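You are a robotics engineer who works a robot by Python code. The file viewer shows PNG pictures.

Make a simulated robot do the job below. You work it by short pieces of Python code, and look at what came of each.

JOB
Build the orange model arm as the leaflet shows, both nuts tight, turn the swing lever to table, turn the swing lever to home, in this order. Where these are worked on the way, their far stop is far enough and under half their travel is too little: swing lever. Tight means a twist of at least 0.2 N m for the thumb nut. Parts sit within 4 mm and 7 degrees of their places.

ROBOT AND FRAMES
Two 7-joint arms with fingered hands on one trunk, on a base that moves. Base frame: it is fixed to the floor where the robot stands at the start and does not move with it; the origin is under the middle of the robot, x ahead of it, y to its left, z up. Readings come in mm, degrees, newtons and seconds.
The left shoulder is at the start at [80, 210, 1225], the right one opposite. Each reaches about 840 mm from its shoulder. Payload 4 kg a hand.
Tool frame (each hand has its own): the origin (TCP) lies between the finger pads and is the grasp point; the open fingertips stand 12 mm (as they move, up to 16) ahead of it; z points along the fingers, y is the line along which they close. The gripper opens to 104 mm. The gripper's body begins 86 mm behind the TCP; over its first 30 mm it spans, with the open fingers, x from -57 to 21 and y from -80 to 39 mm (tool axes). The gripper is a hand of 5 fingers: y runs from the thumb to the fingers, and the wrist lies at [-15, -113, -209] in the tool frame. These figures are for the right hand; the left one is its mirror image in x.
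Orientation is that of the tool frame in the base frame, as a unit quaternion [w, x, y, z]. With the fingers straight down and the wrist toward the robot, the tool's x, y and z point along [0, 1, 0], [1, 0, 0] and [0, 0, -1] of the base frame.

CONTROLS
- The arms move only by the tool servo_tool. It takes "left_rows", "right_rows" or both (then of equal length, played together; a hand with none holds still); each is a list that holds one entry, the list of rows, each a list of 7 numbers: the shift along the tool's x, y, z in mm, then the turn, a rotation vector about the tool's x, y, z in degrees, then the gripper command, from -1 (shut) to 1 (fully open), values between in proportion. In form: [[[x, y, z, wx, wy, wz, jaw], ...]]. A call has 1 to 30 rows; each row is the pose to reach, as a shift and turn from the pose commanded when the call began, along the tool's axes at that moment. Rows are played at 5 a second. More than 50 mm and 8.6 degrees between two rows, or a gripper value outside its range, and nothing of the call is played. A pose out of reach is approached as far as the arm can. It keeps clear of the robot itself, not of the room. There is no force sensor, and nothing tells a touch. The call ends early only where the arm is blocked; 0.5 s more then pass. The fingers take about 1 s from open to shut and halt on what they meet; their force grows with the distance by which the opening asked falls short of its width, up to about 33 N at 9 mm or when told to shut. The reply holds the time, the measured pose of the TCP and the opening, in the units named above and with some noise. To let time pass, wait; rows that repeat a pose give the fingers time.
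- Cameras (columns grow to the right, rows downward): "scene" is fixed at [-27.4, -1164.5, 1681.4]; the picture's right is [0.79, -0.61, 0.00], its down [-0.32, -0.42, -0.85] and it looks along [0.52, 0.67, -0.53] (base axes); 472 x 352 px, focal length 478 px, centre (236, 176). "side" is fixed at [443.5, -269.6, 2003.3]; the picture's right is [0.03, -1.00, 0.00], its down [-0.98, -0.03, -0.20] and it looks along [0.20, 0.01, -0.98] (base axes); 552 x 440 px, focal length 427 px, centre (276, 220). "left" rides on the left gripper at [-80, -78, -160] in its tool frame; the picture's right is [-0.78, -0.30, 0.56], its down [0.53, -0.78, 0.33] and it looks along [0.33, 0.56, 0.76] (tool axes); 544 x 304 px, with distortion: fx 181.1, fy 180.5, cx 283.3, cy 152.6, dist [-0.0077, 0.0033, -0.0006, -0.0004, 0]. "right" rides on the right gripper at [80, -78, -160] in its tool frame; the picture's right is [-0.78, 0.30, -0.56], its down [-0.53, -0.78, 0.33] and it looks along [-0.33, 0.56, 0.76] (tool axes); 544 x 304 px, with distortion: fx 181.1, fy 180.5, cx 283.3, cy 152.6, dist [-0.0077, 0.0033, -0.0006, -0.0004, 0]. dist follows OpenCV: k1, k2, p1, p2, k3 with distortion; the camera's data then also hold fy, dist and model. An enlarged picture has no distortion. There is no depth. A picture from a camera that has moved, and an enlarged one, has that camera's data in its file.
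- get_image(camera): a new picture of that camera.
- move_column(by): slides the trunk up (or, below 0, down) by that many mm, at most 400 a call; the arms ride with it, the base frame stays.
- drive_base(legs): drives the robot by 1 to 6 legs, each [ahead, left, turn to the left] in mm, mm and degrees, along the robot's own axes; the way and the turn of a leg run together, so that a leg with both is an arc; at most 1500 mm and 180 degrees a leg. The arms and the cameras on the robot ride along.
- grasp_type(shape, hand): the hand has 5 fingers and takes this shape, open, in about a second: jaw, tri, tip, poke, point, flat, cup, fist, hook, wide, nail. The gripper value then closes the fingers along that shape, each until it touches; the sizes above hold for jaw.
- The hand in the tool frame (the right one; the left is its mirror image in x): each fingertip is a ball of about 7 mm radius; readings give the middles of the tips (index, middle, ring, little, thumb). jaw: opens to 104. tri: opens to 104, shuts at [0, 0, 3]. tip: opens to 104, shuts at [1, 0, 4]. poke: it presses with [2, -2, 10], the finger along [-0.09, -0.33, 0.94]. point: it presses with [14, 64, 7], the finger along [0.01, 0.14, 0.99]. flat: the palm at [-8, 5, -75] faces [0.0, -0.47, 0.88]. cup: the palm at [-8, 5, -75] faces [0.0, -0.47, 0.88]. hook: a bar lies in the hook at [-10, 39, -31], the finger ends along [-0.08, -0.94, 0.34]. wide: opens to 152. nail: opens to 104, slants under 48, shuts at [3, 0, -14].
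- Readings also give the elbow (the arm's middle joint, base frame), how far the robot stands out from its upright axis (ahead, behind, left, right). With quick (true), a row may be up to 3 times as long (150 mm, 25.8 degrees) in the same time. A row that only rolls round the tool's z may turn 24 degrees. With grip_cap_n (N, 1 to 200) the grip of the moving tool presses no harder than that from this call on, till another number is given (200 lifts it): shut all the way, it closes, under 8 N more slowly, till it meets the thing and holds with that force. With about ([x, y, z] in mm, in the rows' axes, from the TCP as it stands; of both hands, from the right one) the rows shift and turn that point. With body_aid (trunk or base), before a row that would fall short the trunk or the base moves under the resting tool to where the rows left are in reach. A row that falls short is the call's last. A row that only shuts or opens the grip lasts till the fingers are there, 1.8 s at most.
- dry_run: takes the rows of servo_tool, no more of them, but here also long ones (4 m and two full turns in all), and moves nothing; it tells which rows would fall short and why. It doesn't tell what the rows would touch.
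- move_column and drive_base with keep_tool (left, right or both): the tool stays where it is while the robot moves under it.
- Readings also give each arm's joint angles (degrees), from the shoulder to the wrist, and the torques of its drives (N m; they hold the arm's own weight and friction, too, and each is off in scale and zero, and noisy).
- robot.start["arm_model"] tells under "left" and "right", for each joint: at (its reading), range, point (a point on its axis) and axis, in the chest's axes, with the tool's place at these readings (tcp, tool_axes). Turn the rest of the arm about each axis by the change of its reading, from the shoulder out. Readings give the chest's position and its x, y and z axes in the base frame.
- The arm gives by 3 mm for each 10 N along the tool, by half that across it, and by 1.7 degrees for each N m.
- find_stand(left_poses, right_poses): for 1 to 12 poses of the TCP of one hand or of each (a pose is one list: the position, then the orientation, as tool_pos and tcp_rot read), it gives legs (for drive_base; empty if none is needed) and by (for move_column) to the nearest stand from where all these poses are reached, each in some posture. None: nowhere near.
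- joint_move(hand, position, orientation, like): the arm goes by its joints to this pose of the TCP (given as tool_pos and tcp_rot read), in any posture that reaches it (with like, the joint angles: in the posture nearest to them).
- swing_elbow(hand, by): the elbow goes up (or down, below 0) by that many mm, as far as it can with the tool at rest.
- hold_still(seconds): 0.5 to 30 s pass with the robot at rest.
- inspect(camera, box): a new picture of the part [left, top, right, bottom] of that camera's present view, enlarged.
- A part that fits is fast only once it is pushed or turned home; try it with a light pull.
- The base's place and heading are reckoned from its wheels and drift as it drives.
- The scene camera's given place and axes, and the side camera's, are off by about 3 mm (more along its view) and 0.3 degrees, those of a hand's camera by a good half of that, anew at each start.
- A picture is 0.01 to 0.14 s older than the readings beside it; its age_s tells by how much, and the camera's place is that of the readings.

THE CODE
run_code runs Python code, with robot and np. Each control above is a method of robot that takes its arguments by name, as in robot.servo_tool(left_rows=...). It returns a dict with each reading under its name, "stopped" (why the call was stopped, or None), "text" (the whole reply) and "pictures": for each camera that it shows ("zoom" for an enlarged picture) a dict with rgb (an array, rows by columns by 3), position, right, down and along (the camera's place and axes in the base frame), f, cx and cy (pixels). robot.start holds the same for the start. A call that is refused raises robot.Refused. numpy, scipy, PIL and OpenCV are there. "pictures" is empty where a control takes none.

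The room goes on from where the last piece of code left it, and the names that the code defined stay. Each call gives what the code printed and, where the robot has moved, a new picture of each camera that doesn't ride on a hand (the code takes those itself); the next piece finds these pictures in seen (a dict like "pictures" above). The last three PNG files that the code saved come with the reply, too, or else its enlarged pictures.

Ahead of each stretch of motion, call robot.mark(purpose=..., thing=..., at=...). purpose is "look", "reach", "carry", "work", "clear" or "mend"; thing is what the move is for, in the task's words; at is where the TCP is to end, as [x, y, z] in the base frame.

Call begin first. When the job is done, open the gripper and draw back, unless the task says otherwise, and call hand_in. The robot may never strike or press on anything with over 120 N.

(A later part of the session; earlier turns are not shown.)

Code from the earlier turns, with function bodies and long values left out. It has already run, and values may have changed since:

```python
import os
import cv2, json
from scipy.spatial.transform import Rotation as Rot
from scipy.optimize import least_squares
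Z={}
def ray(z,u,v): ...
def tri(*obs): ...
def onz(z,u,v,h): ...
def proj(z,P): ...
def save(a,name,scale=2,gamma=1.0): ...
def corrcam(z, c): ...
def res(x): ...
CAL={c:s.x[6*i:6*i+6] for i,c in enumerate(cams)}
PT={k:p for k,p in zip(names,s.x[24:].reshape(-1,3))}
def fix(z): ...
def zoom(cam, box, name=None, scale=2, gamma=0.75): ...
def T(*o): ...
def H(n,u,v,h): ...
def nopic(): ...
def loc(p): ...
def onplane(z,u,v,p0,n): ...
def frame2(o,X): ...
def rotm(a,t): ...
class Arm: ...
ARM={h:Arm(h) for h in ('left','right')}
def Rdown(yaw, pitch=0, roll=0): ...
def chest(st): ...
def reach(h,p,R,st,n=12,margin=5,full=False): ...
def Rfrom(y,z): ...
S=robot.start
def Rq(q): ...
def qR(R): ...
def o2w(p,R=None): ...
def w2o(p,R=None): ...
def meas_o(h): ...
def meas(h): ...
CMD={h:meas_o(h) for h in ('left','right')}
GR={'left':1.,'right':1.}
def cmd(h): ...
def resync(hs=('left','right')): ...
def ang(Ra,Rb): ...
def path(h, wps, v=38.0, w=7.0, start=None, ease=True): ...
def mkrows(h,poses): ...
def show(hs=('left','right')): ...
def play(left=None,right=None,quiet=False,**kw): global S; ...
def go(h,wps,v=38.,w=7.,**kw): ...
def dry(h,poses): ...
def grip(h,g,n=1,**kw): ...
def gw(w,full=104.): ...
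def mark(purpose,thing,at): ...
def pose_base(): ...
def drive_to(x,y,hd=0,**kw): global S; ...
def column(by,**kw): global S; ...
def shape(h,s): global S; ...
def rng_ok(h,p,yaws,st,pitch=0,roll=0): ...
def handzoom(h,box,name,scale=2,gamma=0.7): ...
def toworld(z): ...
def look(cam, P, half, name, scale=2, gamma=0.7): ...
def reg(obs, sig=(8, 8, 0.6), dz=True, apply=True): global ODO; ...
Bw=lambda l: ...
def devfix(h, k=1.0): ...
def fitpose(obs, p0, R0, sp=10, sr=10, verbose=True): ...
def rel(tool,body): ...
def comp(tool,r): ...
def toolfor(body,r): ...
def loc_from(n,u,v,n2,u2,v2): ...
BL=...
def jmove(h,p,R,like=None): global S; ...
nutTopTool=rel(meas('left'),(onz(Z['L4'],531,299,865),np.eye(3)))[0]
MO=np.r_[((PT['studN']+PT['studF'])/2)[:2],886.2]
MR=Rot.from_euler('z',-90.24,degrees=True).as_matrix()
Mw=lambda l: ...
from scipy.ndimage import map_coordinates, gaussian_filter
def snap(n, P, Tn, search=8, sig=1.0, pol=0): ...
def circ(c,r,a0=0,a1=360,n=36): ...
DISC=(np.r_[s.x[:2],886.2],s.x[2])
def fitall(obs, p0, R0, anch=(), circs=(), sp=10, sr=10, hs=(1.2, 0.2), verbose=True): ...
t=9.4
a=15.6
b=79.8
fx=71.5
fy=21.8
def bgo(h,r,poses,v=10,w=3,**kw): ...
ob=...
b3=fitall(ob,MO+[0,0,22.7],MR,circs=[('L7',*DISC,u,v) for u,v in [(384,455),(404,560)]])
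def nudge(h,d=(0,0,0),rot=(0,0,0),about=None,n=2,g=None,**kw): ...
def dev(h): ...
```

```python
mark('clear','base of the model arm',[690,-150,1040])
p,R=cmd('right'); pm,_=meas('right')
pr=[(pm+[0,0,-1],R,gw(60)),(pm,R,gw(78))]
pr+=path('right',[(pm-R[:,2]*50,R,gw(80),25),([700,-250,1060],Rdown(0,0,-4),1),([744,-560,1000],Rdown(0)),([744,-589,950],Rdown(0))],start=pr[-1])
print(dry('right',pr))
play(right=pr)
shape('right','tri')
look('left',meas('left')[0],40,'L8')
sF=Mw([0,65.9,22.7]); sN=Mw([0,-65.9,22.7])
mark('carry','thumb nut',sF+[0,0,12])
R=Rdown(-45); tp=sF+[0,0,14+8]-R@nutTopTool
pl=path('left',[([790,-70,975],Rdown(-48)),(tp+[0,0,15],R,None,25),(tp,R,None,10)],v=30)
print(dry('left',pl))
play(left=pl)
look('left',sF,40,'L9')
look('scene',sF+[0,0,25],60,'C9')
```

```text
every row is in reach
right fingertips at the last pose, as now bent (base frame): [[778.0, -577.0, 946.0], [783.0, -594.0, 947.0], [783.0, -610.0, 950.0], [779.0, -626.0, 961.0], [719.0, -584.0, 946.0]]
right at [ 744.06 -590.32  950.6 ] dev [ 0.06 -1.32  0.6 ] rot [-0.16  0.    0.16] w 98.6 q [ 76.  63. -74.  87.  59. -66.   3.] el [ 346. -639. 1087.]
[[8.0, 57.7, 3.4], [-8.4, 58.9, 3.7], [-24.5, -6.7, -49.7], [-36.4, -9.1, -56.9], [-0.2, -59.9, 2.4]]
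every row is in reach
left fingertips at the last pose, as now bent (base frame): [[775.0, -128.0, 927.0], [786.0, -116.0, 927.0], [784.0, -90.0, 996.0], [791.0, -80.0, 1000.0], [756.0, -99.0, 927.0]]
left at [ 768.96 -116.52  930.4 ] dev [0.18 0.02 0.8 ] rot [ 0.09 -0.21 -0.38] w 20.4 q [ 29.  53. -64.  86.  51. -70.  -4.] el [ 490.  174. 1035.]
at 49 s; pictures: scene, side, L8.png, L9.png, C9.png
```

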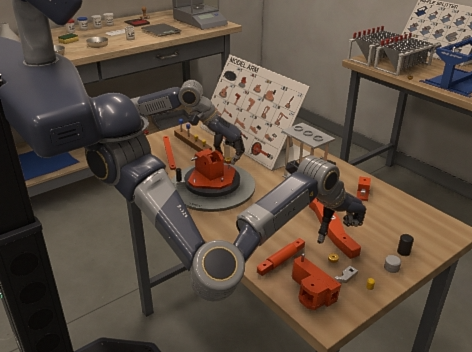

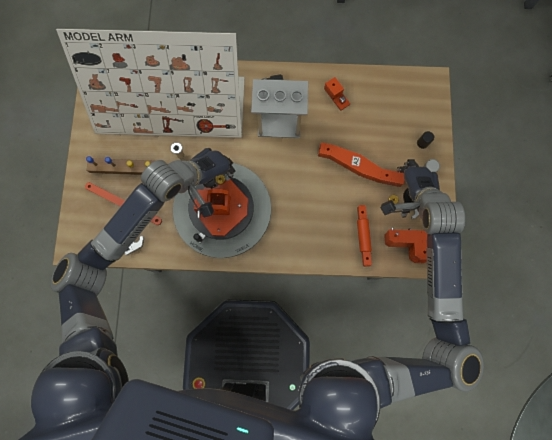

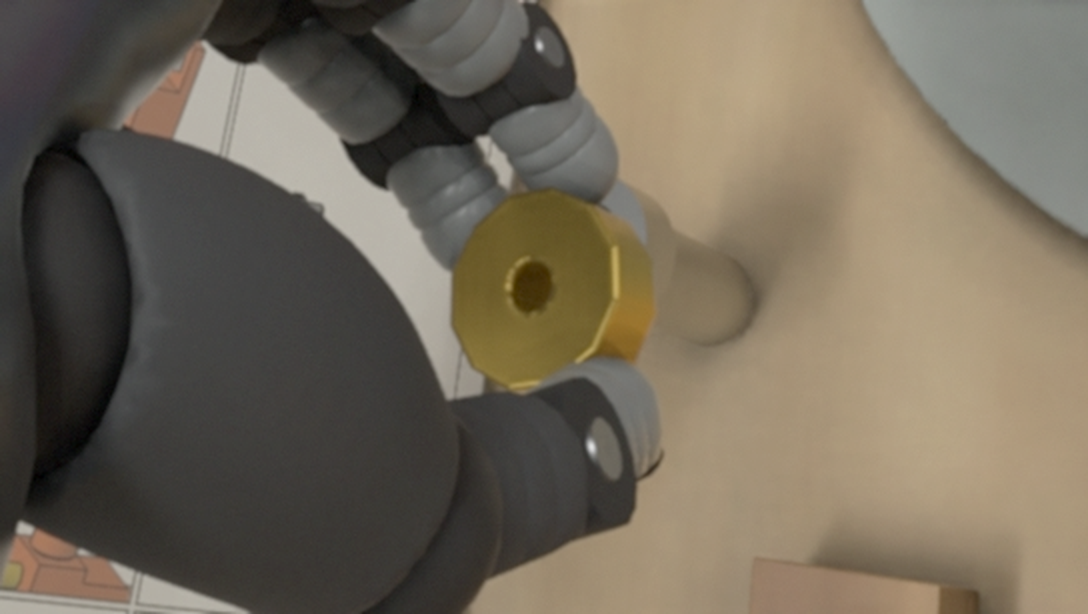

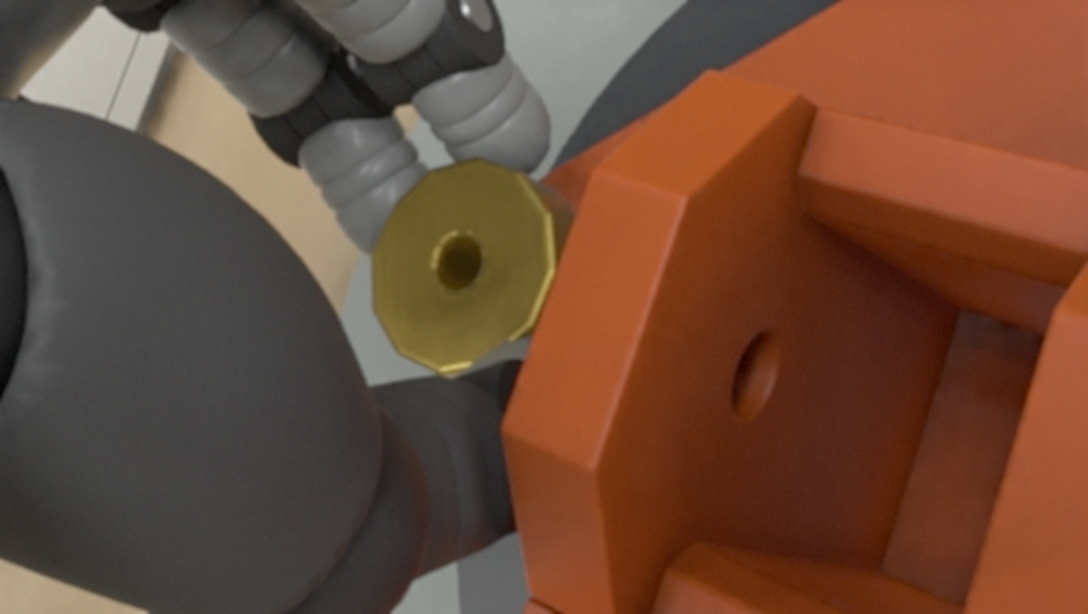

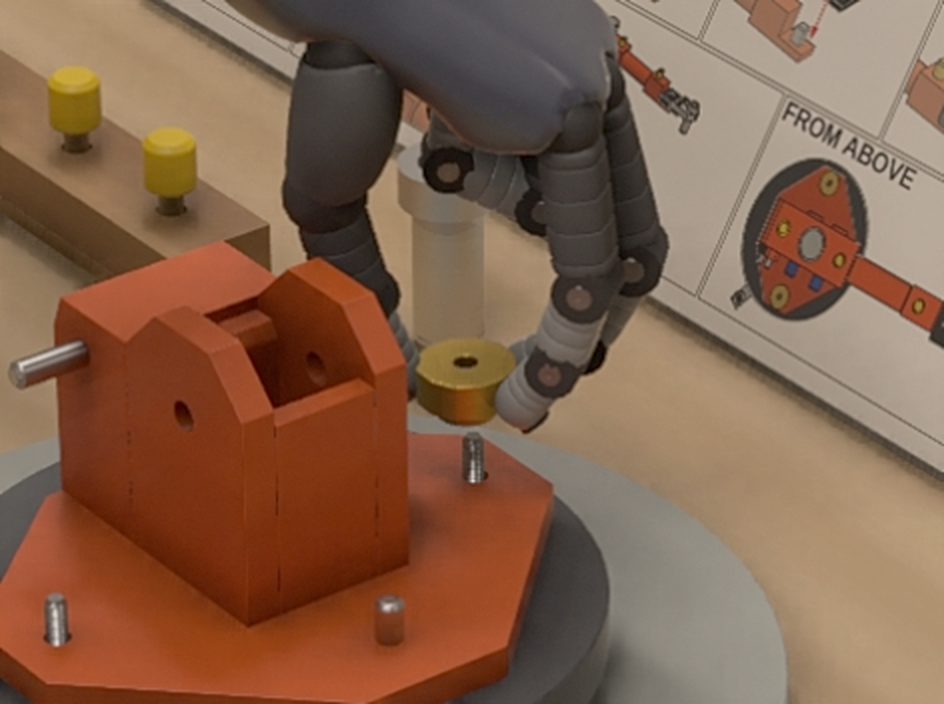

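```python
look('side',Mw([0,20,50]),80,'S9')
print('stud pred',proj(Z['C9'],sF),proj(Z['C9'],sN),proj(Z['S9'],sN),proj(Z['S9'],sF))
```

```text
stud pred [473.77 434.72] [ 55.78 597.07] [543.55 857.36] [580.29 273.99]
at 51 s; pictures: S9.png
```

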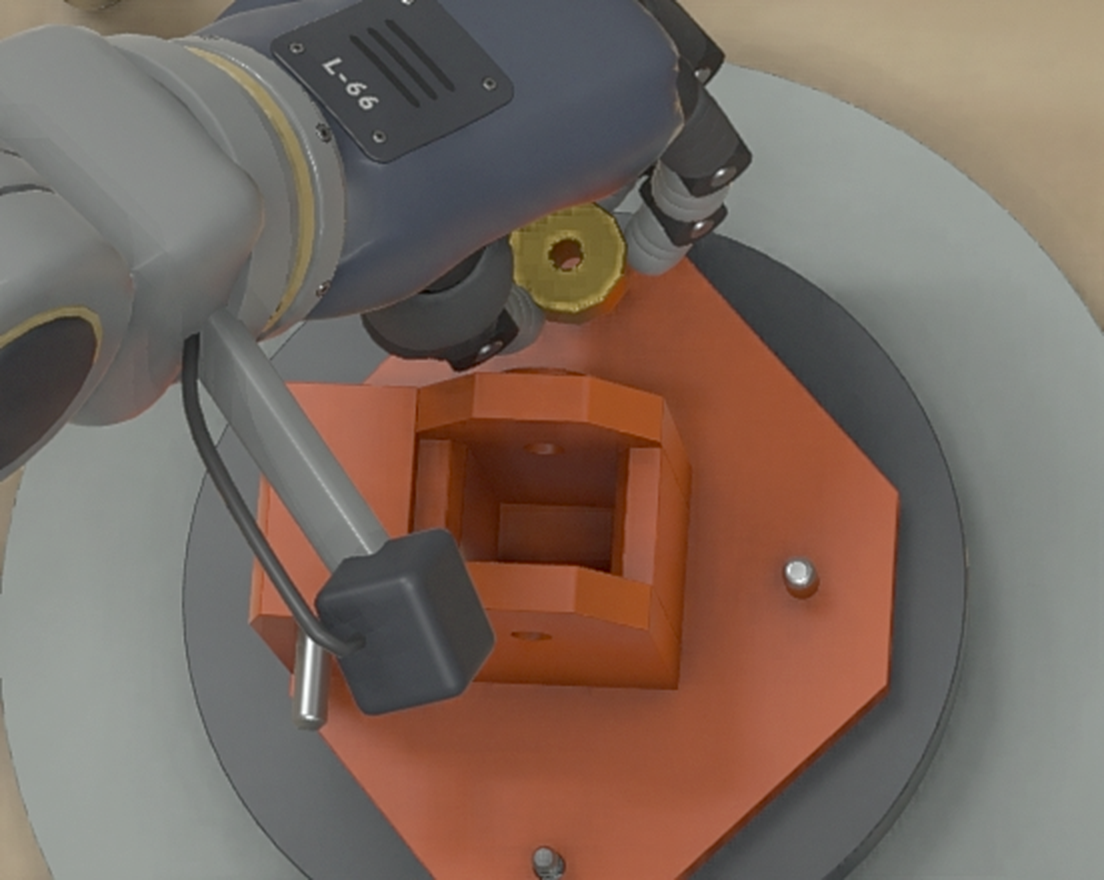

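```python
nt,e=T('S9',566,255,'C9',465,361); print(nt,e,nt-sF, 'by kin',comp(meas('left'),(nutTopTool,np.eye(3)))[0])
tl=meas('left')
for nm,a,b in [('PIP',(724,176),(577,298)),('DIP',(700,228),(550,374))]:
    x,e=T('S9',*a,'C9',*b); print(nm,tl[1].T@(x-tl[0]),e)
print('motor peg',T('S9',798,573,'C9',390,603),'cheek',T('S9',574,612,'C9',212,353), 'foot',T('S9',678,688,'C9',248,624))
nutTopTool=tl[1].T@(nt-tl[0]); print(nutTopTool)
p,R=cmd('left'); tp=sF+[0,0,14]-R@nutTopTool
go('left',[(tp+[0,0,3],R)],v=4)
```

```text
[ 766.76 -117.71  932.1 ] [0.02, 0.02] [-2.67  0.1  23.2 ] by kin [ 769.59 -117.8   931.7 ]
PIP [-22.16  31.51 -33.91] [0.37, 0.37]
DIP [-19.95  23.82  -9.63] [0.11, 0.11]
motor peg (array([ 703.21, -169.41,  907.63]), [0.19, 0.19]) cheek (array([ 678.83, -129.36,  970.36]), [0.35, 0.35]) foot (array([ 678.27, -143.13,  898.04]), [0.15, 0.15])
[-2.4  -0.7  -1.71]
left at [ 771.95 -117.26  923.2 ] dev [ 0.33 -0.65 -0.99] rot [ 0.09 -0.21 -0.38] w 20.8 q [ 29.  53. -64.  85.  51. -70.  -4.] el [ 488.  173. 1035.]
at 53 s; pictures: scene, side
```

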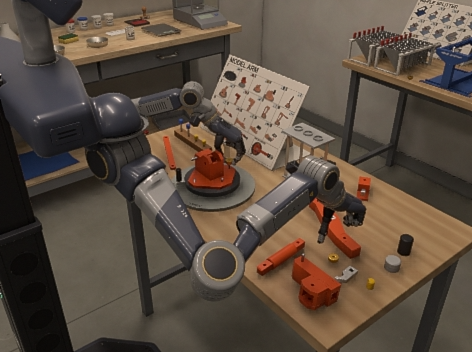

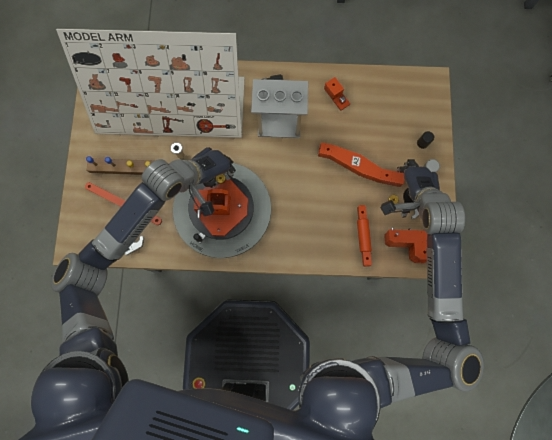

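```python
def intool(n,u,v,zt):
    z=Z[n]; t=o2w(*z['tool_o']); return t[1].T@(onplane(z,u,v,t[0]+t[1][:,2]*zt,t[1][:,2])-t[0])
print(intool('L4',531,299,-1.3),intool('L8',531,286,-1.3),intool('L9',458,260,-1.3))
def multi(specs,name='m',w=520,gamma=0.7):
    # several square enlargements side by side; each stays usable under its own name with the sheet's pixel coordinates
    ims=[]
    for i,(cam,P,half,n) in enumerate(specs):
        if cam in('left','right'):
            z=robot.get_image(camera=cam)['pictures'][cam]; z['cam']=cam; fix(z); z['odo']=(z['position'],z['right'],z['down'],z['along']); toworld(z); W,Hh=544,304
        else:
            z=fix(dict(robot.start['pictures'][cam],cam=cam)); W,Hh=(552,440) if cam=='side' else (472,352)
        c=proj(z,P); d=(np.array(P)-z['position'])@z['along']; r=half*z['f']/d; rb=max(r,Hh/12.)
        box=[np.clip(c[0]-rb,0,W-8),np.clip(c[1]-rb,0,Hh-8),np.clip(c[0]+rb,8,W),np.clip(c[1]+rb,8,Hh)]
        z=zoom(cam,box,None,1)
        if cam in('left','right'):
            z['odo']=(z['position'].copy(),z['right'].copy(),z['down'].copy(),z['along'].copy()); z['tool_o']=meas_o(cam); toworld(z)
        c=proj(z,P); r=half*z['f']/d; k=w/(2*r)
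        M=np.array([[k,0,(0.5-(c[0]-r))*k-0.5],[0,k,(0.5-(c[1]-r))*k-0.5]])
        a=cv2.warpAffine(z['rgb'],M,(w,w),flags=cv2.INTER_CUBIC)
        z['f']*=k; z['cx']=(z['cx']-(c[0]-r))*k+i*w; z['cy']=(z['cy']-(c[1]-r))*k; z['s']=1; Z[n]=z; ims.append(a)
    sheet=np.hstack(ims)
    for sp in specs: Z[sp[3]]['rgb']=sheet
    save(sheet,name,1,gamma)
multi([('scene',sF+[0,0,8],25,'C'),('side',sF+[0,0,14],25,'S')])
print(proj(Z['C'],sF+[0,0,15.5]),proj(Z['S'],sF+[0,0,15.5]))
```

```text
[-0.44  1.35 -1.3 ] [ 0.26  2.58 -1.3 ] [-2.91  2.01 -1.3 ]
[259.59 192.36] [778.06 255.43]
at 56 s; pictures: m.png
```

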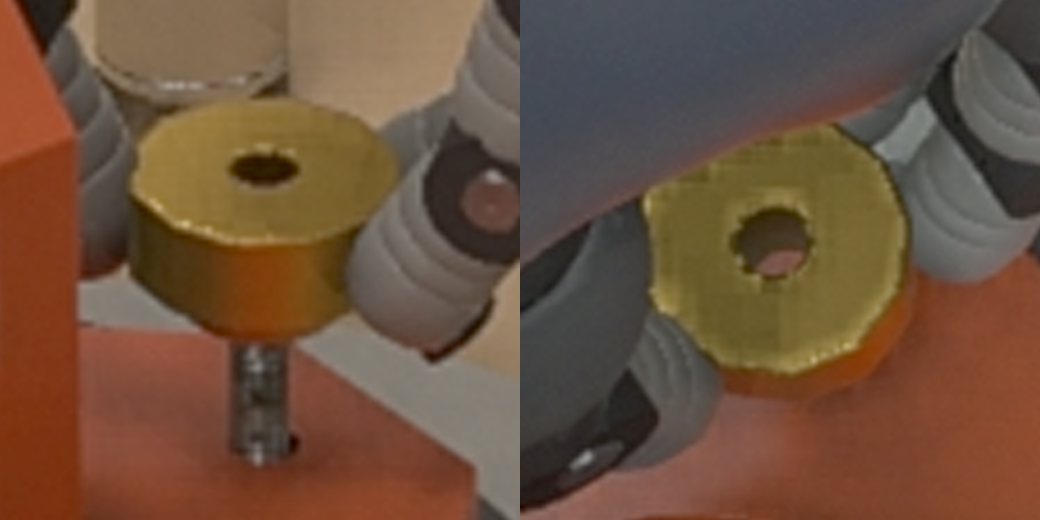

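```python
for n in ['L3','L4','L6','L8','L9']:
    z=Z[n]; t=z['tool_o']; print(n,t[1].T@(z['odo'][0]-t[0]),t[1].T@z['odo'][3]*100,round(z['f'],1),round(z['cx'],1),round(z['cy'],1))
print(S['left_fingertips'])
nt,e=T('S',773,242,'C',264,168); print(nt-sF,e); tl=meas('left'); print(tl[1].T@(nt-tl[0]))
multi([('left',tl[0],30,'L')])
print(proj(Z['L'],np.array([tl[0]+tl[1]@np.array(f) for f in S['left_fingertips']])),proj(Z['L'],nt))
```

```text
L3 [ -79.42  -79.84 -159.84] [33.28 55.53 76.21] 364.2 192.2 85.4
L4 [ -79.66  -77.5  -158.55] [33.32 55.64 76.12] 642.2 256.9 36.0
L6 [ -78.87  -77.19 -159.84] [33.22 55.4  76.34] 700.0 -41.4 400.9
L8 [ -79.03  -76.94 -160.24] [33.35 55.24 76.39] 727.6 254.8 18.3
L9 [ -79.87  -76.71 -156.96] [33.31 55.32 76.36] 779.9 216.8 -0.0
[[-8.9, 16.4, 3.5], [8.5, 15.8, 3.7], [24.2, -3.8, -66.5], [36.2, -6.2, -69.8], [0.4, -17.5, 2.5]]
[ 0.65  0.21 17.86] [0.04, 0.04]
[-1.56 -1.07 -3.57]
[[ 292.26  111.23]
 [ 183.31  185.57]
 [-345.74  280.44]
 [-463.58  360.57]
 [ 317.35  405.32]] [256.8  255.74]
at 58 s; pictures: m.png
```

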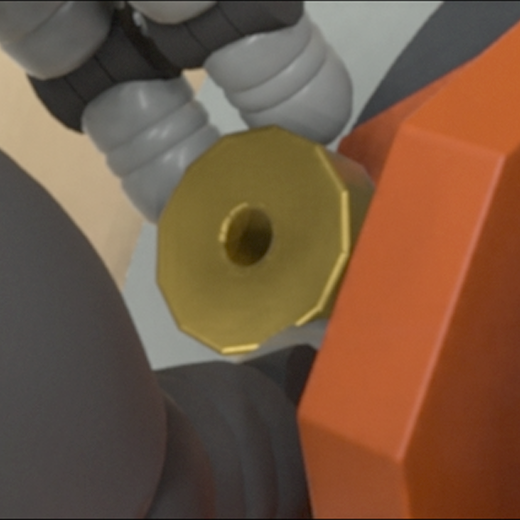

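```python
MNT={}; MS={'left':[],'right':[]}
for n,z in Z.items():
    if 'tool_o' in z: t=z['tool_o']; MS[z['cam']].append((t[1].T@(z['odo'][0]-t[0]),t[1].T@np.array(z['odo'][1:]).T))
for h in MS:
    Rm=Rot.from_matrix(np.array([m[1] for m in MS[h]])).mean().as_matrix(); pn=np.array([-80 if h=='left' else 80,-78,-160.])+Rm@CAL[h][:3]
    MNT[h]=(0.5*pn+0.5*np.mean([m[0] for m in MS[h]],0),Rm); print(h,len(MS[h]),MNT[h][0],pn)
def remount(z):
    t=z['tool_o']; p,M=comp(t,MNT[z['cam']]); z['odo']=(p,*M.T); toworld(z); return z
def toolest(h):
    # free hand: mean of commanded and measured; in contact: measured
    m=meas_o(h); c=CMD[h]
    if np.linalg.norm(m[0]-c[0])>2.5: return m
    return (0.6*m[0]+0.4*c[0],Rot.from_matrix(np.array([m[1],c[1]])).mean().as_matrix())
def camnow(cam):
    z=fix(dict(robot.start['pictures'][cam],cam=cam)); z['s']=1
    if cam in('left','right'): z['tool_o']=toolest(cam); remount(z)
    return z
SIZE={'left':(544,304),'right':(544,304),'side':(552,440),'scene':(472,352)}
def handzoom(h,box,name,scale=2,gamma=0.7):
    z=zoom(h,box,None,scale,gamma); z['tool_o']=toolest(h); remount(z)
    if name: Z[name]=z; save(z['rgb'],name,scale,gamma)
    return z
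def look(cam,P,half,name,scale=2,gamma=0.7):
    z=camnow(cam); W,Hh=SIZE[cam]
    c=proj(z,P); d=(np.array(P)-z['position'])@z['along']; r=max(half*z['f']/d,Hh/12.); rw=r*W/Hh
    box=[max(0,c[0]-rw),max(0,c[1]-r),min(W,c[0]+rw),min(Hh,c[1]+r)]
    return (handzoom if cam in('left','right') else zoom)(cam,box,name,scale,gamma)
def multi(specs,name='m',w=500,gamma=0.7):
    ims=[]
    for i,(cam,P,half,n) in enumerate(specs):
        z=camnow(cam); W,Hh=SIZE[cam]; P=np.array(P,float)
        c=proj(z,P); d=(P-z['position'])@z['along']; r=half*z['f']/d; rb=max(r,Hh/12.)
        box=[np.clip(c[0]-rb,0,W-8),np.clip(c[1]-rb,0,Hh-8),np.clip(c[0]+rb,8,W),np.clip(c[1]+rb,8,Hh)]
        z=(handzoom if cam in('left','right') else zoom)(cam,box,None,1)
        c=proj(z,P); r=half*z['f']/d; k=w/(2*r)
        M=np.array([[k,0,(0.5-(c[0]-r))*k-0.5],[0,k,(0.5-(c[1]-r))*k-0.5]])
        a=cv2.warpAffine(z['rgb'],M,(w,w),flags=cv2.INTER_CUBIC)
        z['f']*=k; z['cx']=(z['cx']-(c[0]-r))*k+i*w; z['cy']=(z['cy']-(c[1]-r))*k; z['s']=1; Z[n]=z; ims.append(a)
    sheet=np.hstack(ims)
    for sp in specs: Z[sp[3]]['rgb']=sheet
    save(sheet,name,1,gamma)
for n in ['L4','L8','L9','L']: remount(Z[n])
print(intool('L4',531,299,-1.3),intool('L8',531,286,-1.3),intool('L9',458,260,-1.3),intool('L',247,235,-1.3))
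nudge('left',(-0.6,-0.2,-1.5),n=1,quiet=True); nudge('left',(0,0,-5.5),n=2)
multi([('scene',sF+[0,0,5],25,'C'),('side',sF+[0,0,12],25,'S')])
print(proj(Z['C'],sF+[0,0,12]),proj(Z['S'],sF+[0,0,12]))
```

```text
left 9 [ -79.1   -77.83 -159.15] [ -78.87  -77.96 -159.24]
right 5 [  79.53  -79.49 -161.04] [  79.49  -79.33 -160.99]
[ 0.06  0.7  -1.3 ] [-0.58  1.52 -1.3 ] [-1.1   2.26 -1.3 ] [-0.08  2.01 -1.3 ]
left at [ 771.26 -116.75  916.7 ] dev [ 0.24  0.06 -0.49] rot [ 0.04 -0.11 -0.27] w 20.0 q [ 29.  52. -65.  85.  50. -69.  -5.] el [ 487.  177. 1030.]
[249.63 189.37] [750. 250.]
at 62 s; pictures: scene, side, m.png
```

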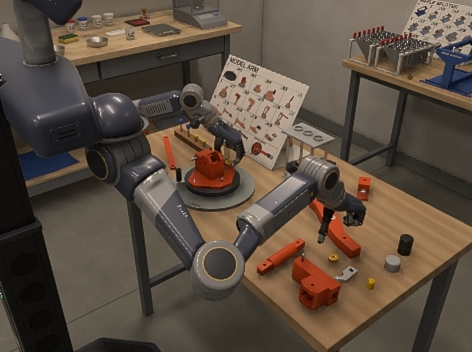

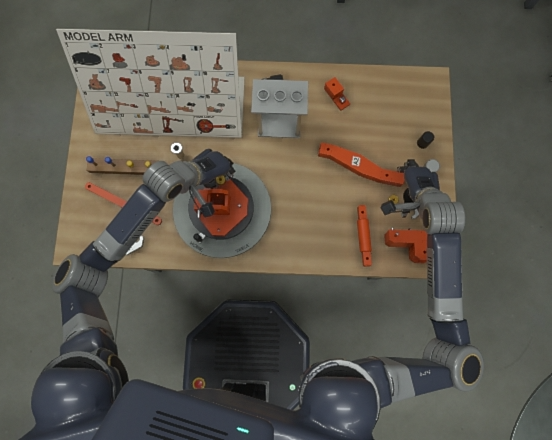

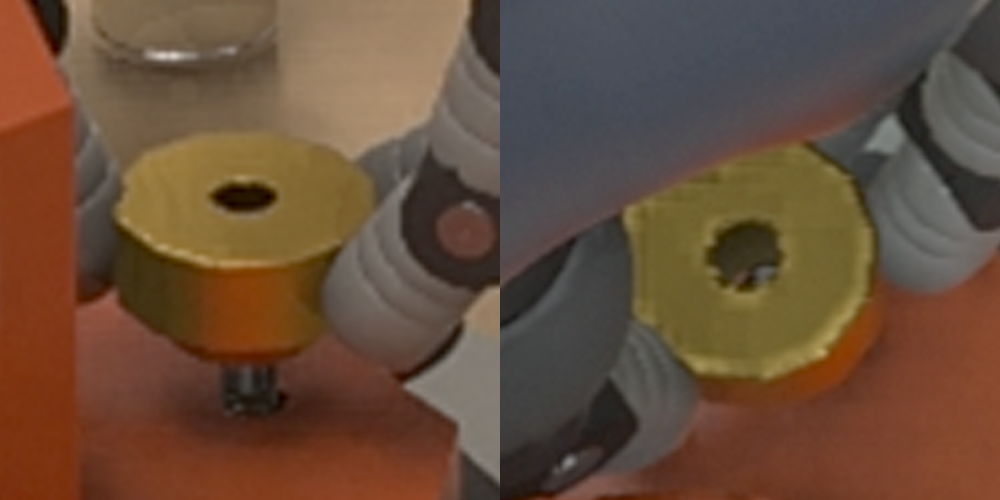

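```python
nudge('left',(0.2,0.1,-5),n=2)
multi([('scene',sF+[0,0,0],25,'C'),('side',sF+[0,0,8],25,'S')])
print(proj(Z['C'],sF+[0,0,12]),proj(Z['C'],sF+[0,0,6]))
```

```text
left at [ 770.84 -118.15  913.2 ] dev [-0.38 -1.44  1.01] rot [ 0.04 -0.11 -0.38] w 20.1 q [ 30.  52. -66.  84.  51. -68.  -5.] el [ 488.  175. 1032.]
[249.37 146.06] [249.68 198.14]
at 66 s; pictures: scene, side, m.png
```

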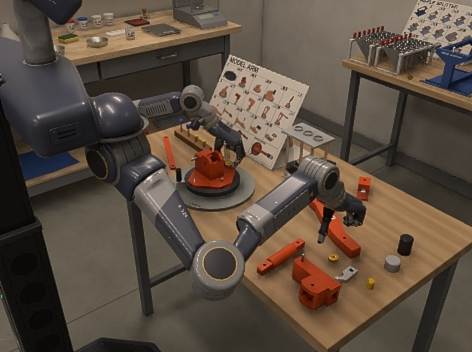

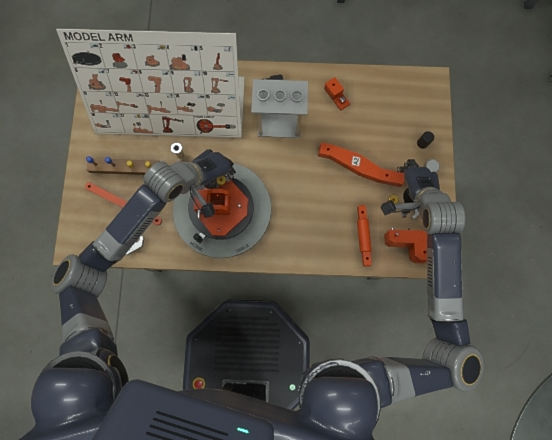

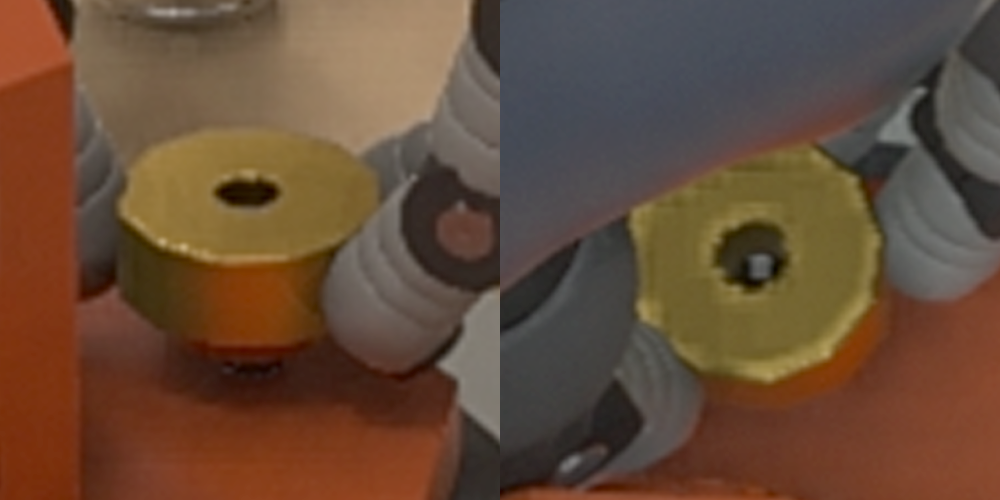

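```python
nudge('left',(0,0,-4),n=2)
multi([('scene',sF+[0,0,0],25,'C'),('side',sF+[0,0,4],25,'S')])
```

```text
left at [ 770.75 -117.45  911.2 ] dev [-0.47 -0.74  3.01] rot [-0.06 -0.15 -0.17] w 20.6 q [ 29.  52. -66.  84.  51. -67.  -5.] el [ 485.  176. 1034.]
at 69 s; pictures: scene, side, m.png
```

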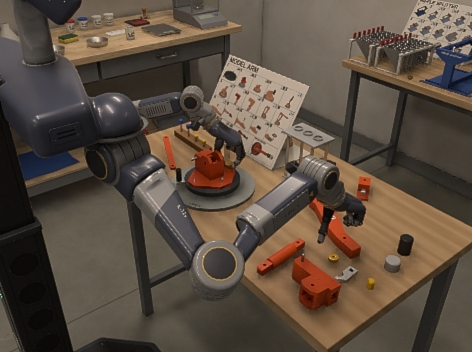

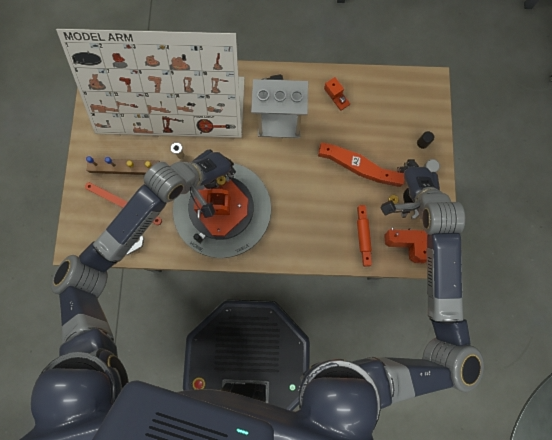

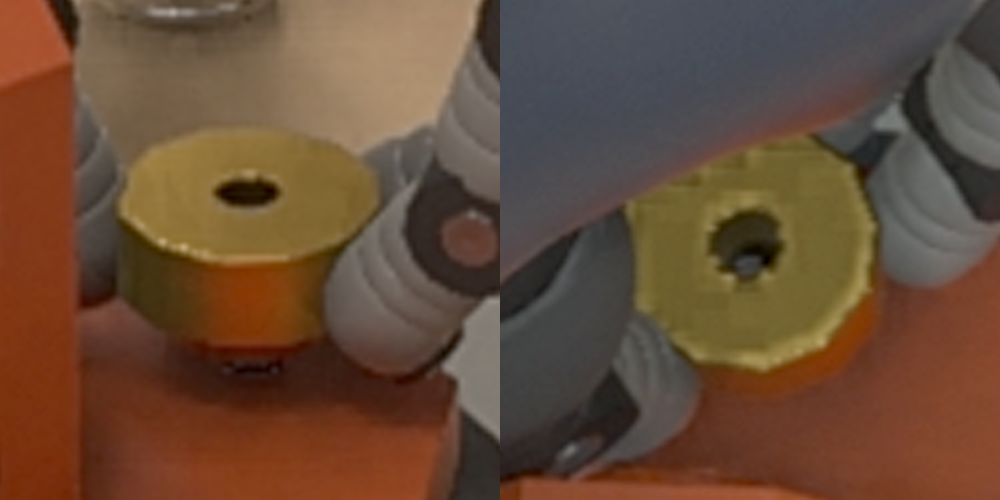

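```python
mark('work','thumb nut',sF)
def rollrows(h,seq,about,**kw):
    # seq: (dz along tool, roll deg, grip) relative to the present command
    global S
    p,R=cmd(h); ab=np.array([about[0],about[1],0.])
    S=robot.servo_tool(**{h+'_rows':[[[0.,0.,float(dz),0.,0.,float(a),float(g)] for dz,a,g in seq]]},about=[float(v) for v in ab],**kw)
    dz,a,g=seq[-1]; R2=R@Rot.from_euler('z',a,degrees=True).as_matrix(); p2=p+R@(ab+[0,0,dz])-R2@ab
    CMD[h]=w2o(p2,R2); GR[h]=g
    if S['stopped']: print('STOPPED',S['stopped'])
NC=np.array([-0.3,1.7])
print(dry('left',path('left',[(cmd('left')[0],Rdown(-117))])))
tq0=np.array(S['left_joint torques'])
rollrows('left',[(0,18,-1),(0,36,-1),(0,54,-1),(0,72,-1)],NC); show(['left']); print(np.array(S['left_joint torques'])-tq0)
multi([('scene',sF+[0,0,0],25,'C'),('side',sF+[0,0,4],45,'S')])
```

```text
every row is in reach
left fingertips at the last pose, as now bent (base frame): [[758.0, -121.0, 905.0], [774.0, -127.0, 906.0], [796.0, -118.0, 974.0], [808.0, -122.0, 978.0], [780.0, -95.0, 906.0]]
left at [ 771.86 -116.86  911.7 ] dev [-1.39 -0.12  3.51] rot [-0.36 -0.03  0.06] w 21.9 q [ 11.  68. -59.  40.  90. -93. -93.] el [ 562.  112. 1101.]
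[ 0.43  4.92 -0.43 -0.06  0.22  0.04 -0.01]
at 72 s; pictures: scene, side, m.png
```

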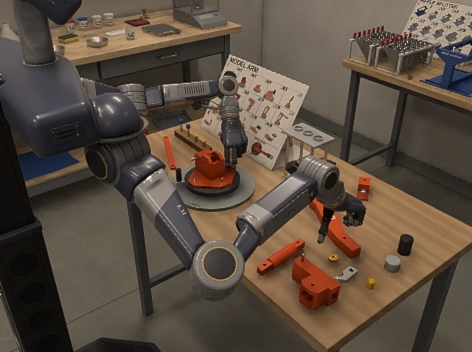

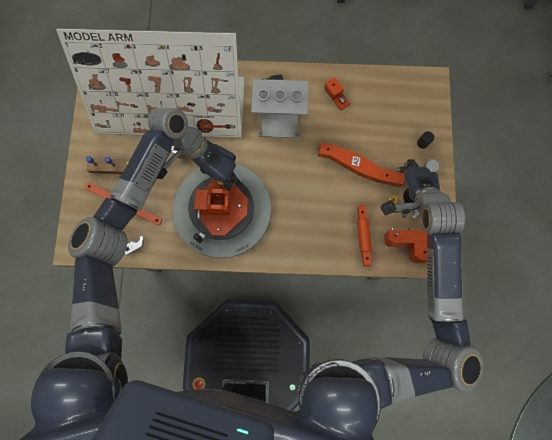

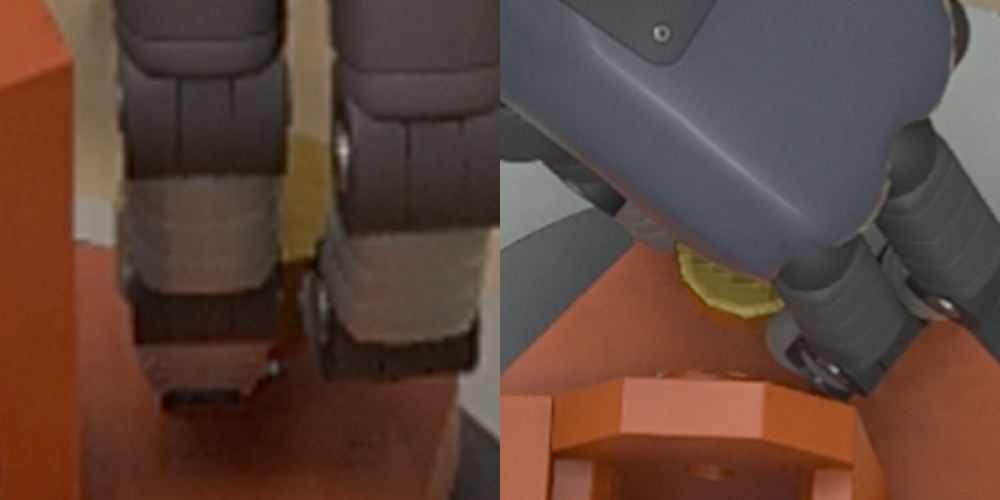

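```python
go_=gw(35)
rollrows('left',[(-2,0,go_),(-2,-24,go_),(-2,-48,go_),(-2,-72,go_)],NC); show(['left'])
multi([('scene',sF+[0,0,0],25,'C'),('side',sF+[0,0,4],25,'S')])
```

```text
left at [ 770.26 -116.64  909.7 ] dev [-0.96  0.07 -0.49] rot [-0.02 -0.26  0.09] w 34.4 q [ 29.  50. -64.  84.  49. -69.  -6.] el [ 484.  169. 1024.]
at 76 s; pictures: scene, side, m.png
```

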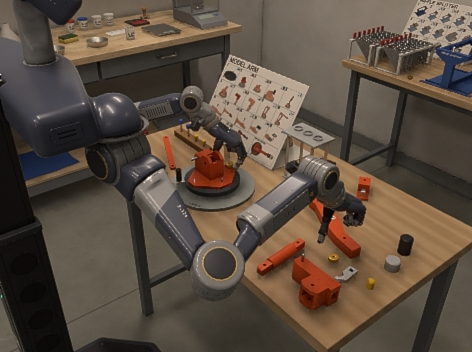

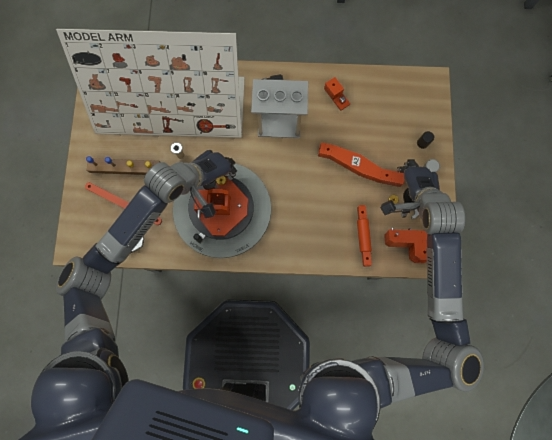

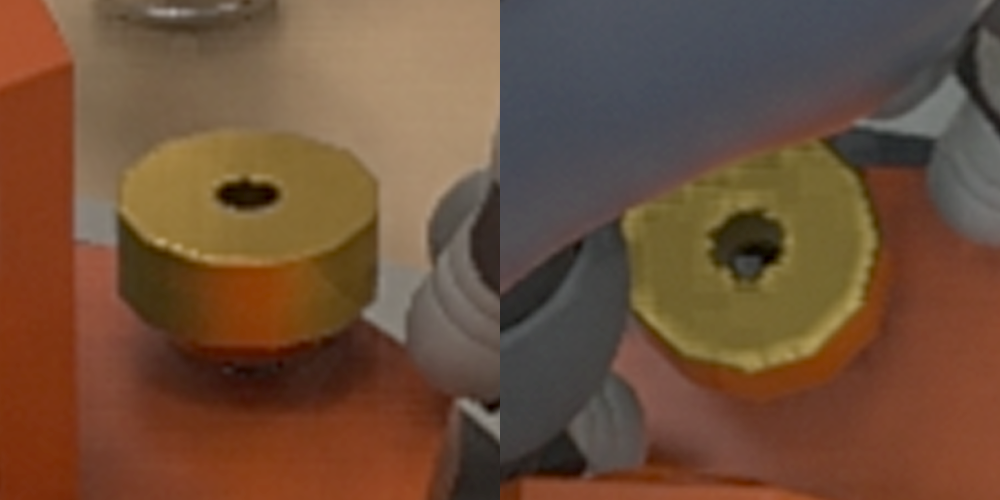

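```python
def strokes(h,n,about,A=72,dz=0.3,wopen=34,**kw):
    go_=gw(wopen); seq=[]; z=0
    for k in range(n):
        seq+=[(z,0,-1)]; z+=dz
        seq+=[(z,A/3,-1),(z,2*A/3,-1),(z,A,-1),(z,A,go_),(z,2*A/3,go_),(z,A/3,go_),(z,0,go_)]
    rollrows(h,seq,about,**kw)
t0=S['t']
strokes('left',3,NC); show(['left']); print(S['t']-t0)
multi([('scene',sF+[0,0,0],25,'C'),('side',sF+[0,0,4],25,'S')])
```

```text
left at [ 770.77 -116.25  909.8 ] dev [-0.45  0.46  0.51] rot [-0.38 -0.28  0.09] w 34.0 q [ 30.  50. -65.  84.  50. -68.  -5.] el [ 485.  175. 1027.]
13.299999999999997
at 89 s; pictures: scene, side, m.png
```

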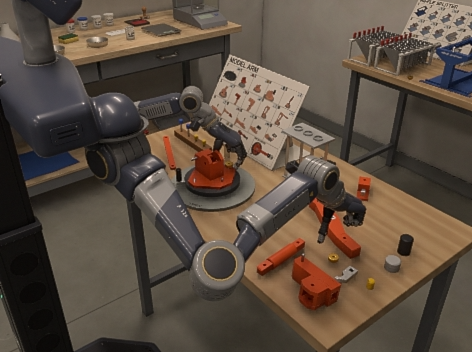

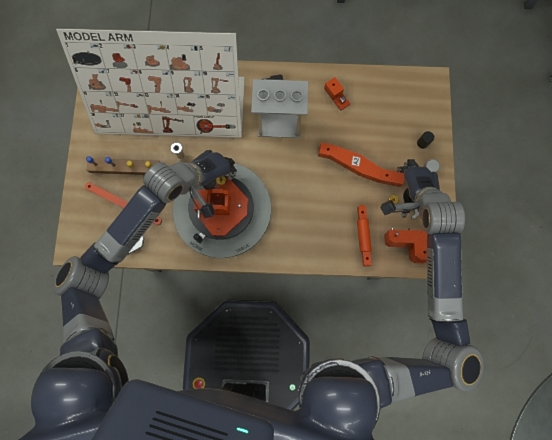

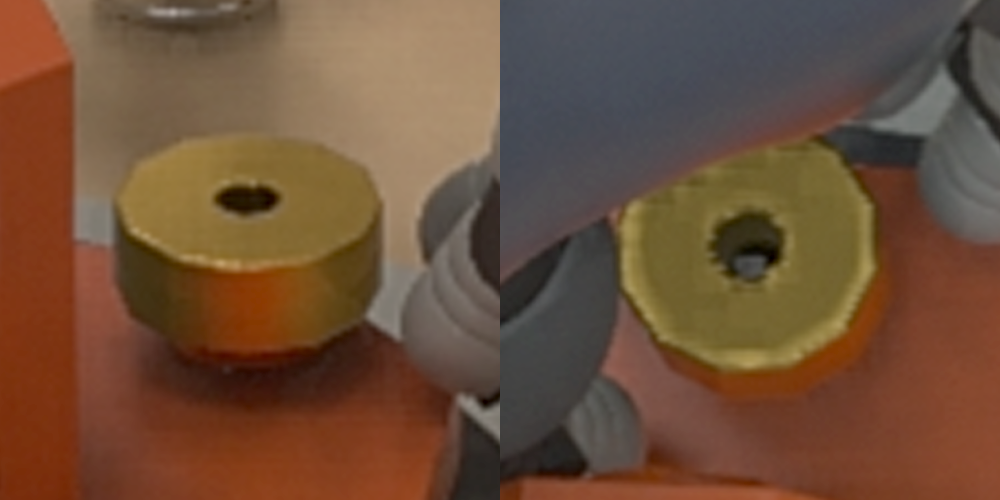

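```python
for k in range(4):
    strokes('left',3,NC,dz=0)
show(['left'])
multi([('scene',sF+[0,0,0],25,'C'),('side',sF+[0,0,4],25,'S')])
```

```text
left at [ 770.97 -116.05  909.  ] dev [-0.25  0.66 -0.29] rot [-0.06 -0.15  0.35] w 35.4 q [ 28.  48. -61.  84.  47. -70.  -7.] el [ 480.  161. 1019.]
at 135 s; pictures: scene, side, m.png
```

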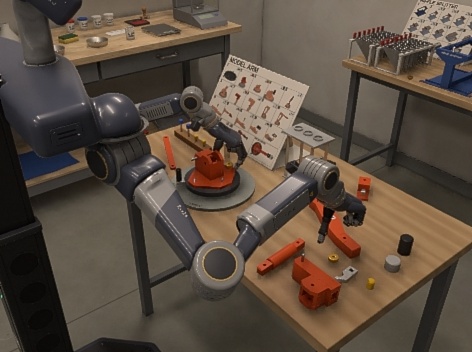

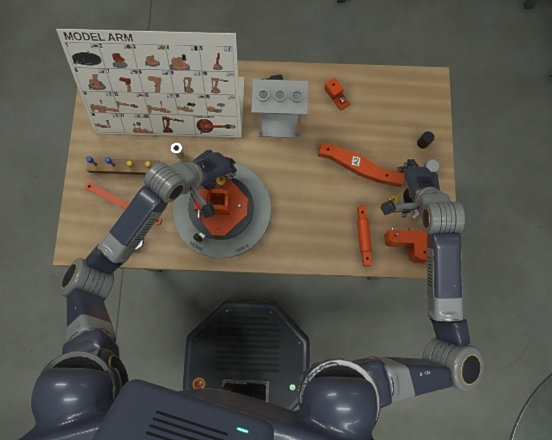

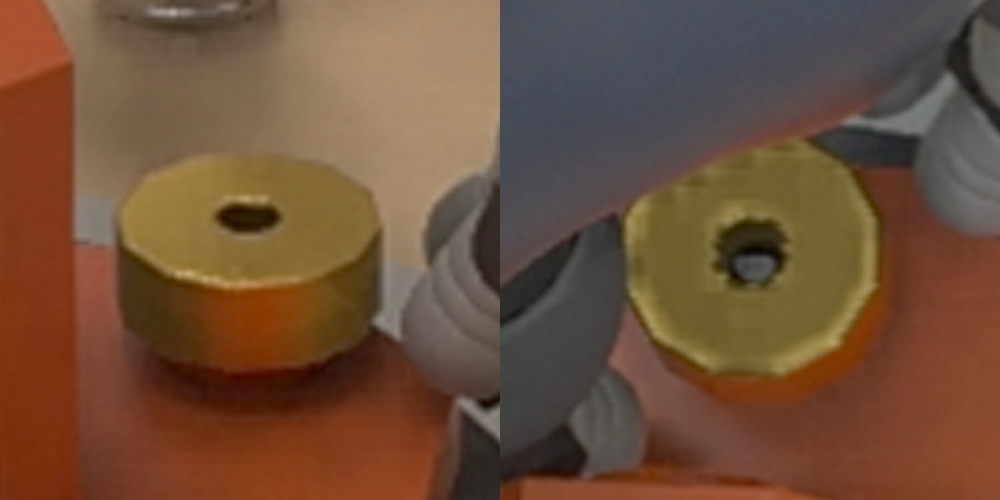

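```python
def nutheight(P,cam='scene',name='C',guess=4.):
    multi([(cam,P,25,name)],name='n0'); z=Z[name]; a=z['rgb'].astype(float)
    c=proj(z,P+[0,0,guess]).astype(int); y0,x0=c[1]-40,c[0]-45
    g=gaussian_filter(a[y0:y0+80,x0:x0+90,:2].mean(2),2); thr=(np.percentile(g,3)+np.median(g))/2; m=g<thr
    yy,xx=np.nonzero(m); u,v=xx.mean()+x0+.5,yy.mean()+y0+.5
    v0,v1=proj(z,P)[1],proj(z,P+[0,0,10])[1]
    return round((v-v0)/(v1-v0)*10,2)
hs=[nutheight(sF)]
for k in range(4):
    strokes('left',3,NC,dz=0); hs.append(nutheight(sF,guess=hs[-1]))
    if hs[-2]-hs[-1]<0.35: break
print(hs); show(['left'])
multi([('scene',sF+[0,0,0],25,'C'),('side',sF+[0,0,4],25,'S')]); os.remove('n0.png')
```

```text
[np.float64(3.64), np.float64(3.08), np.float64(2.64), np.float64(2.47)]
left at [ 771.36 -117.16  911.1 ] dev [ 0.14 -0.44  1.81] rot [-0.17 -0.19 -0.27] w 34.1 q [ 29.  50. -64.  84.  49. -68.  -6.] el [ 482.  171. 1025.]
at 170 s; pictures: scene, side, m.png
```

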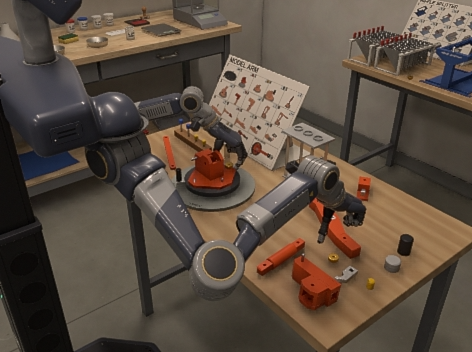

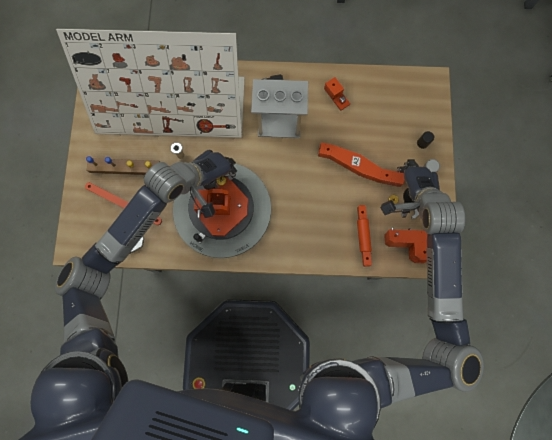

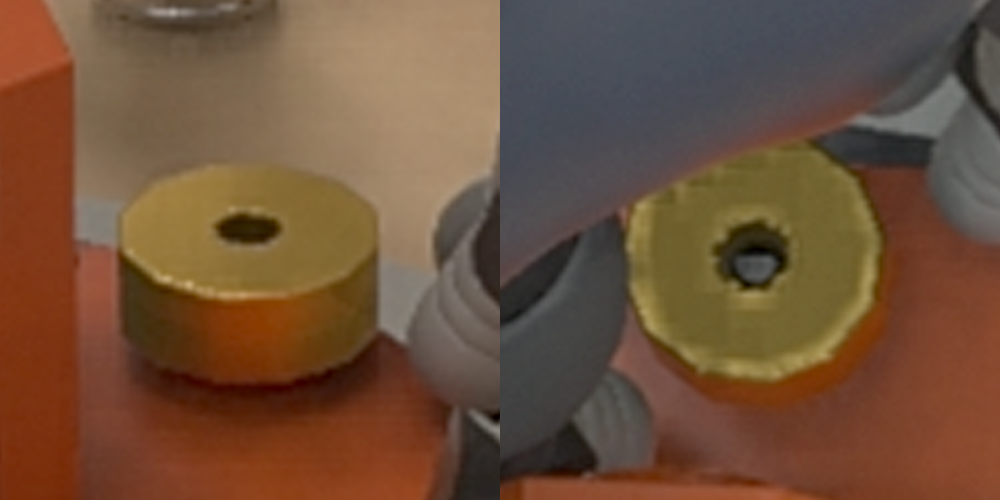

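```python
def wrench(h,tq,q):
    a=ARM[h]; x,R,A,P=a.fk(np.radians(q)); J=np.concatenate([np.cross(A[0],(x[0]-P[0])/1000),A[0]],1)
    W=1/np.array([.25,.25,.15,.15,.04,.04,.02]); w=np.linalg.lstsq(J*W[:,None],tq*W,rcond=None)[0]
    return w, np.sqrt(np.diag(np.linalg.inv((J*W[:,None]).T@(J*W[:,None]))))
def phase(name,P):
    z=Z[name]; a=gaussian_filter(z['rgb'].astype(float),(1.5,1.5,0)); y=a[...,1]-0.55*a[...,0]-0.45*a[...,2]
    th=np.radians(np.arange(100,300,2.)); rr=np.arange(11,15.5,0.05); out=[]
    for t in th:
        q=proj(z,P+np.c_[rr*np.cos(t),rr*np.sin(t),0*rr])-0.5; f=map_coordinates(y,[q[:,1],q[:,0]],order=1); out.append(rr[np.gradient(f).argmin()])
    out=np.array(out); A=np.c_[np.ones_like(th),np.cos(th),np.sin(th),np.cos(2*th),np.sin(2*th),np.cos(12*th),np.sin(12*th)]
    c=least_squares(lambda c:A@c-out,np.r_[13,np.zeros(6)],loss='cauchy',f_scale=0.15).x
    return round(np.degrees(np.arctan2(c[6],c[5]))/12%30,1),round(np.hypot(c[5],c[6]),2)
print('phase',phase('S',sF+[0,0,2.5]))
rollrows('left',[(0,0,-1),(0,12,-1),(0,24,-1),(0,36,-1)],NC,grip_cap_n=28); show(['left'])
t1=np.array(S['left_joint torques']); print(t1,S['left_fingertips'])
rollrows('left',[(0,0,gw(34))],NC)
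t2=np.array(S['left_joint torques']); print(t2); print(wrench('left',t1-t2,S['left_joint angles']))
multi([('scene',sF+[0,0,0],25,'C'),('side',sF+[0,0,4],25,'S')]); print('phase',phase('S',sF+[0,0,2.5]))
```

```text
phase (np.float64(9.1), np.float64(0.14))
left at [ 774.96 -116.71  909.  ] dev [ 2.72 -0.31 -0.29] rot [-0.1  -0.24 -0.05] w 16.2 q [ 24.  58. -61.  66.  78. -75. -52.] el [ 516.  166. 1058.]
[-1.22 12.98  4.62  4.77  1.49 -0.47 -0.04] [[-7.4, 17.1, 5.2], [9.9, 11.7, 1.3], [24.7, -7.8, -60.9], [35.5, -6.6, -66.4], [-4.2, -16.0, 1.7]]
[-0.67 13.4   5.38  4.17  0.93  0.38 -0.02]
(array([-2.97,  0.1 ,  0.88,  0.03,  0.19, -0.3 ]), array([1.15, 0.57, 0.42, 0.14, 0.24, 0.14]))
phase (np.float64(1.8), np.float64(0.17))
at 176 s; pictures: scene, side, m.png
```

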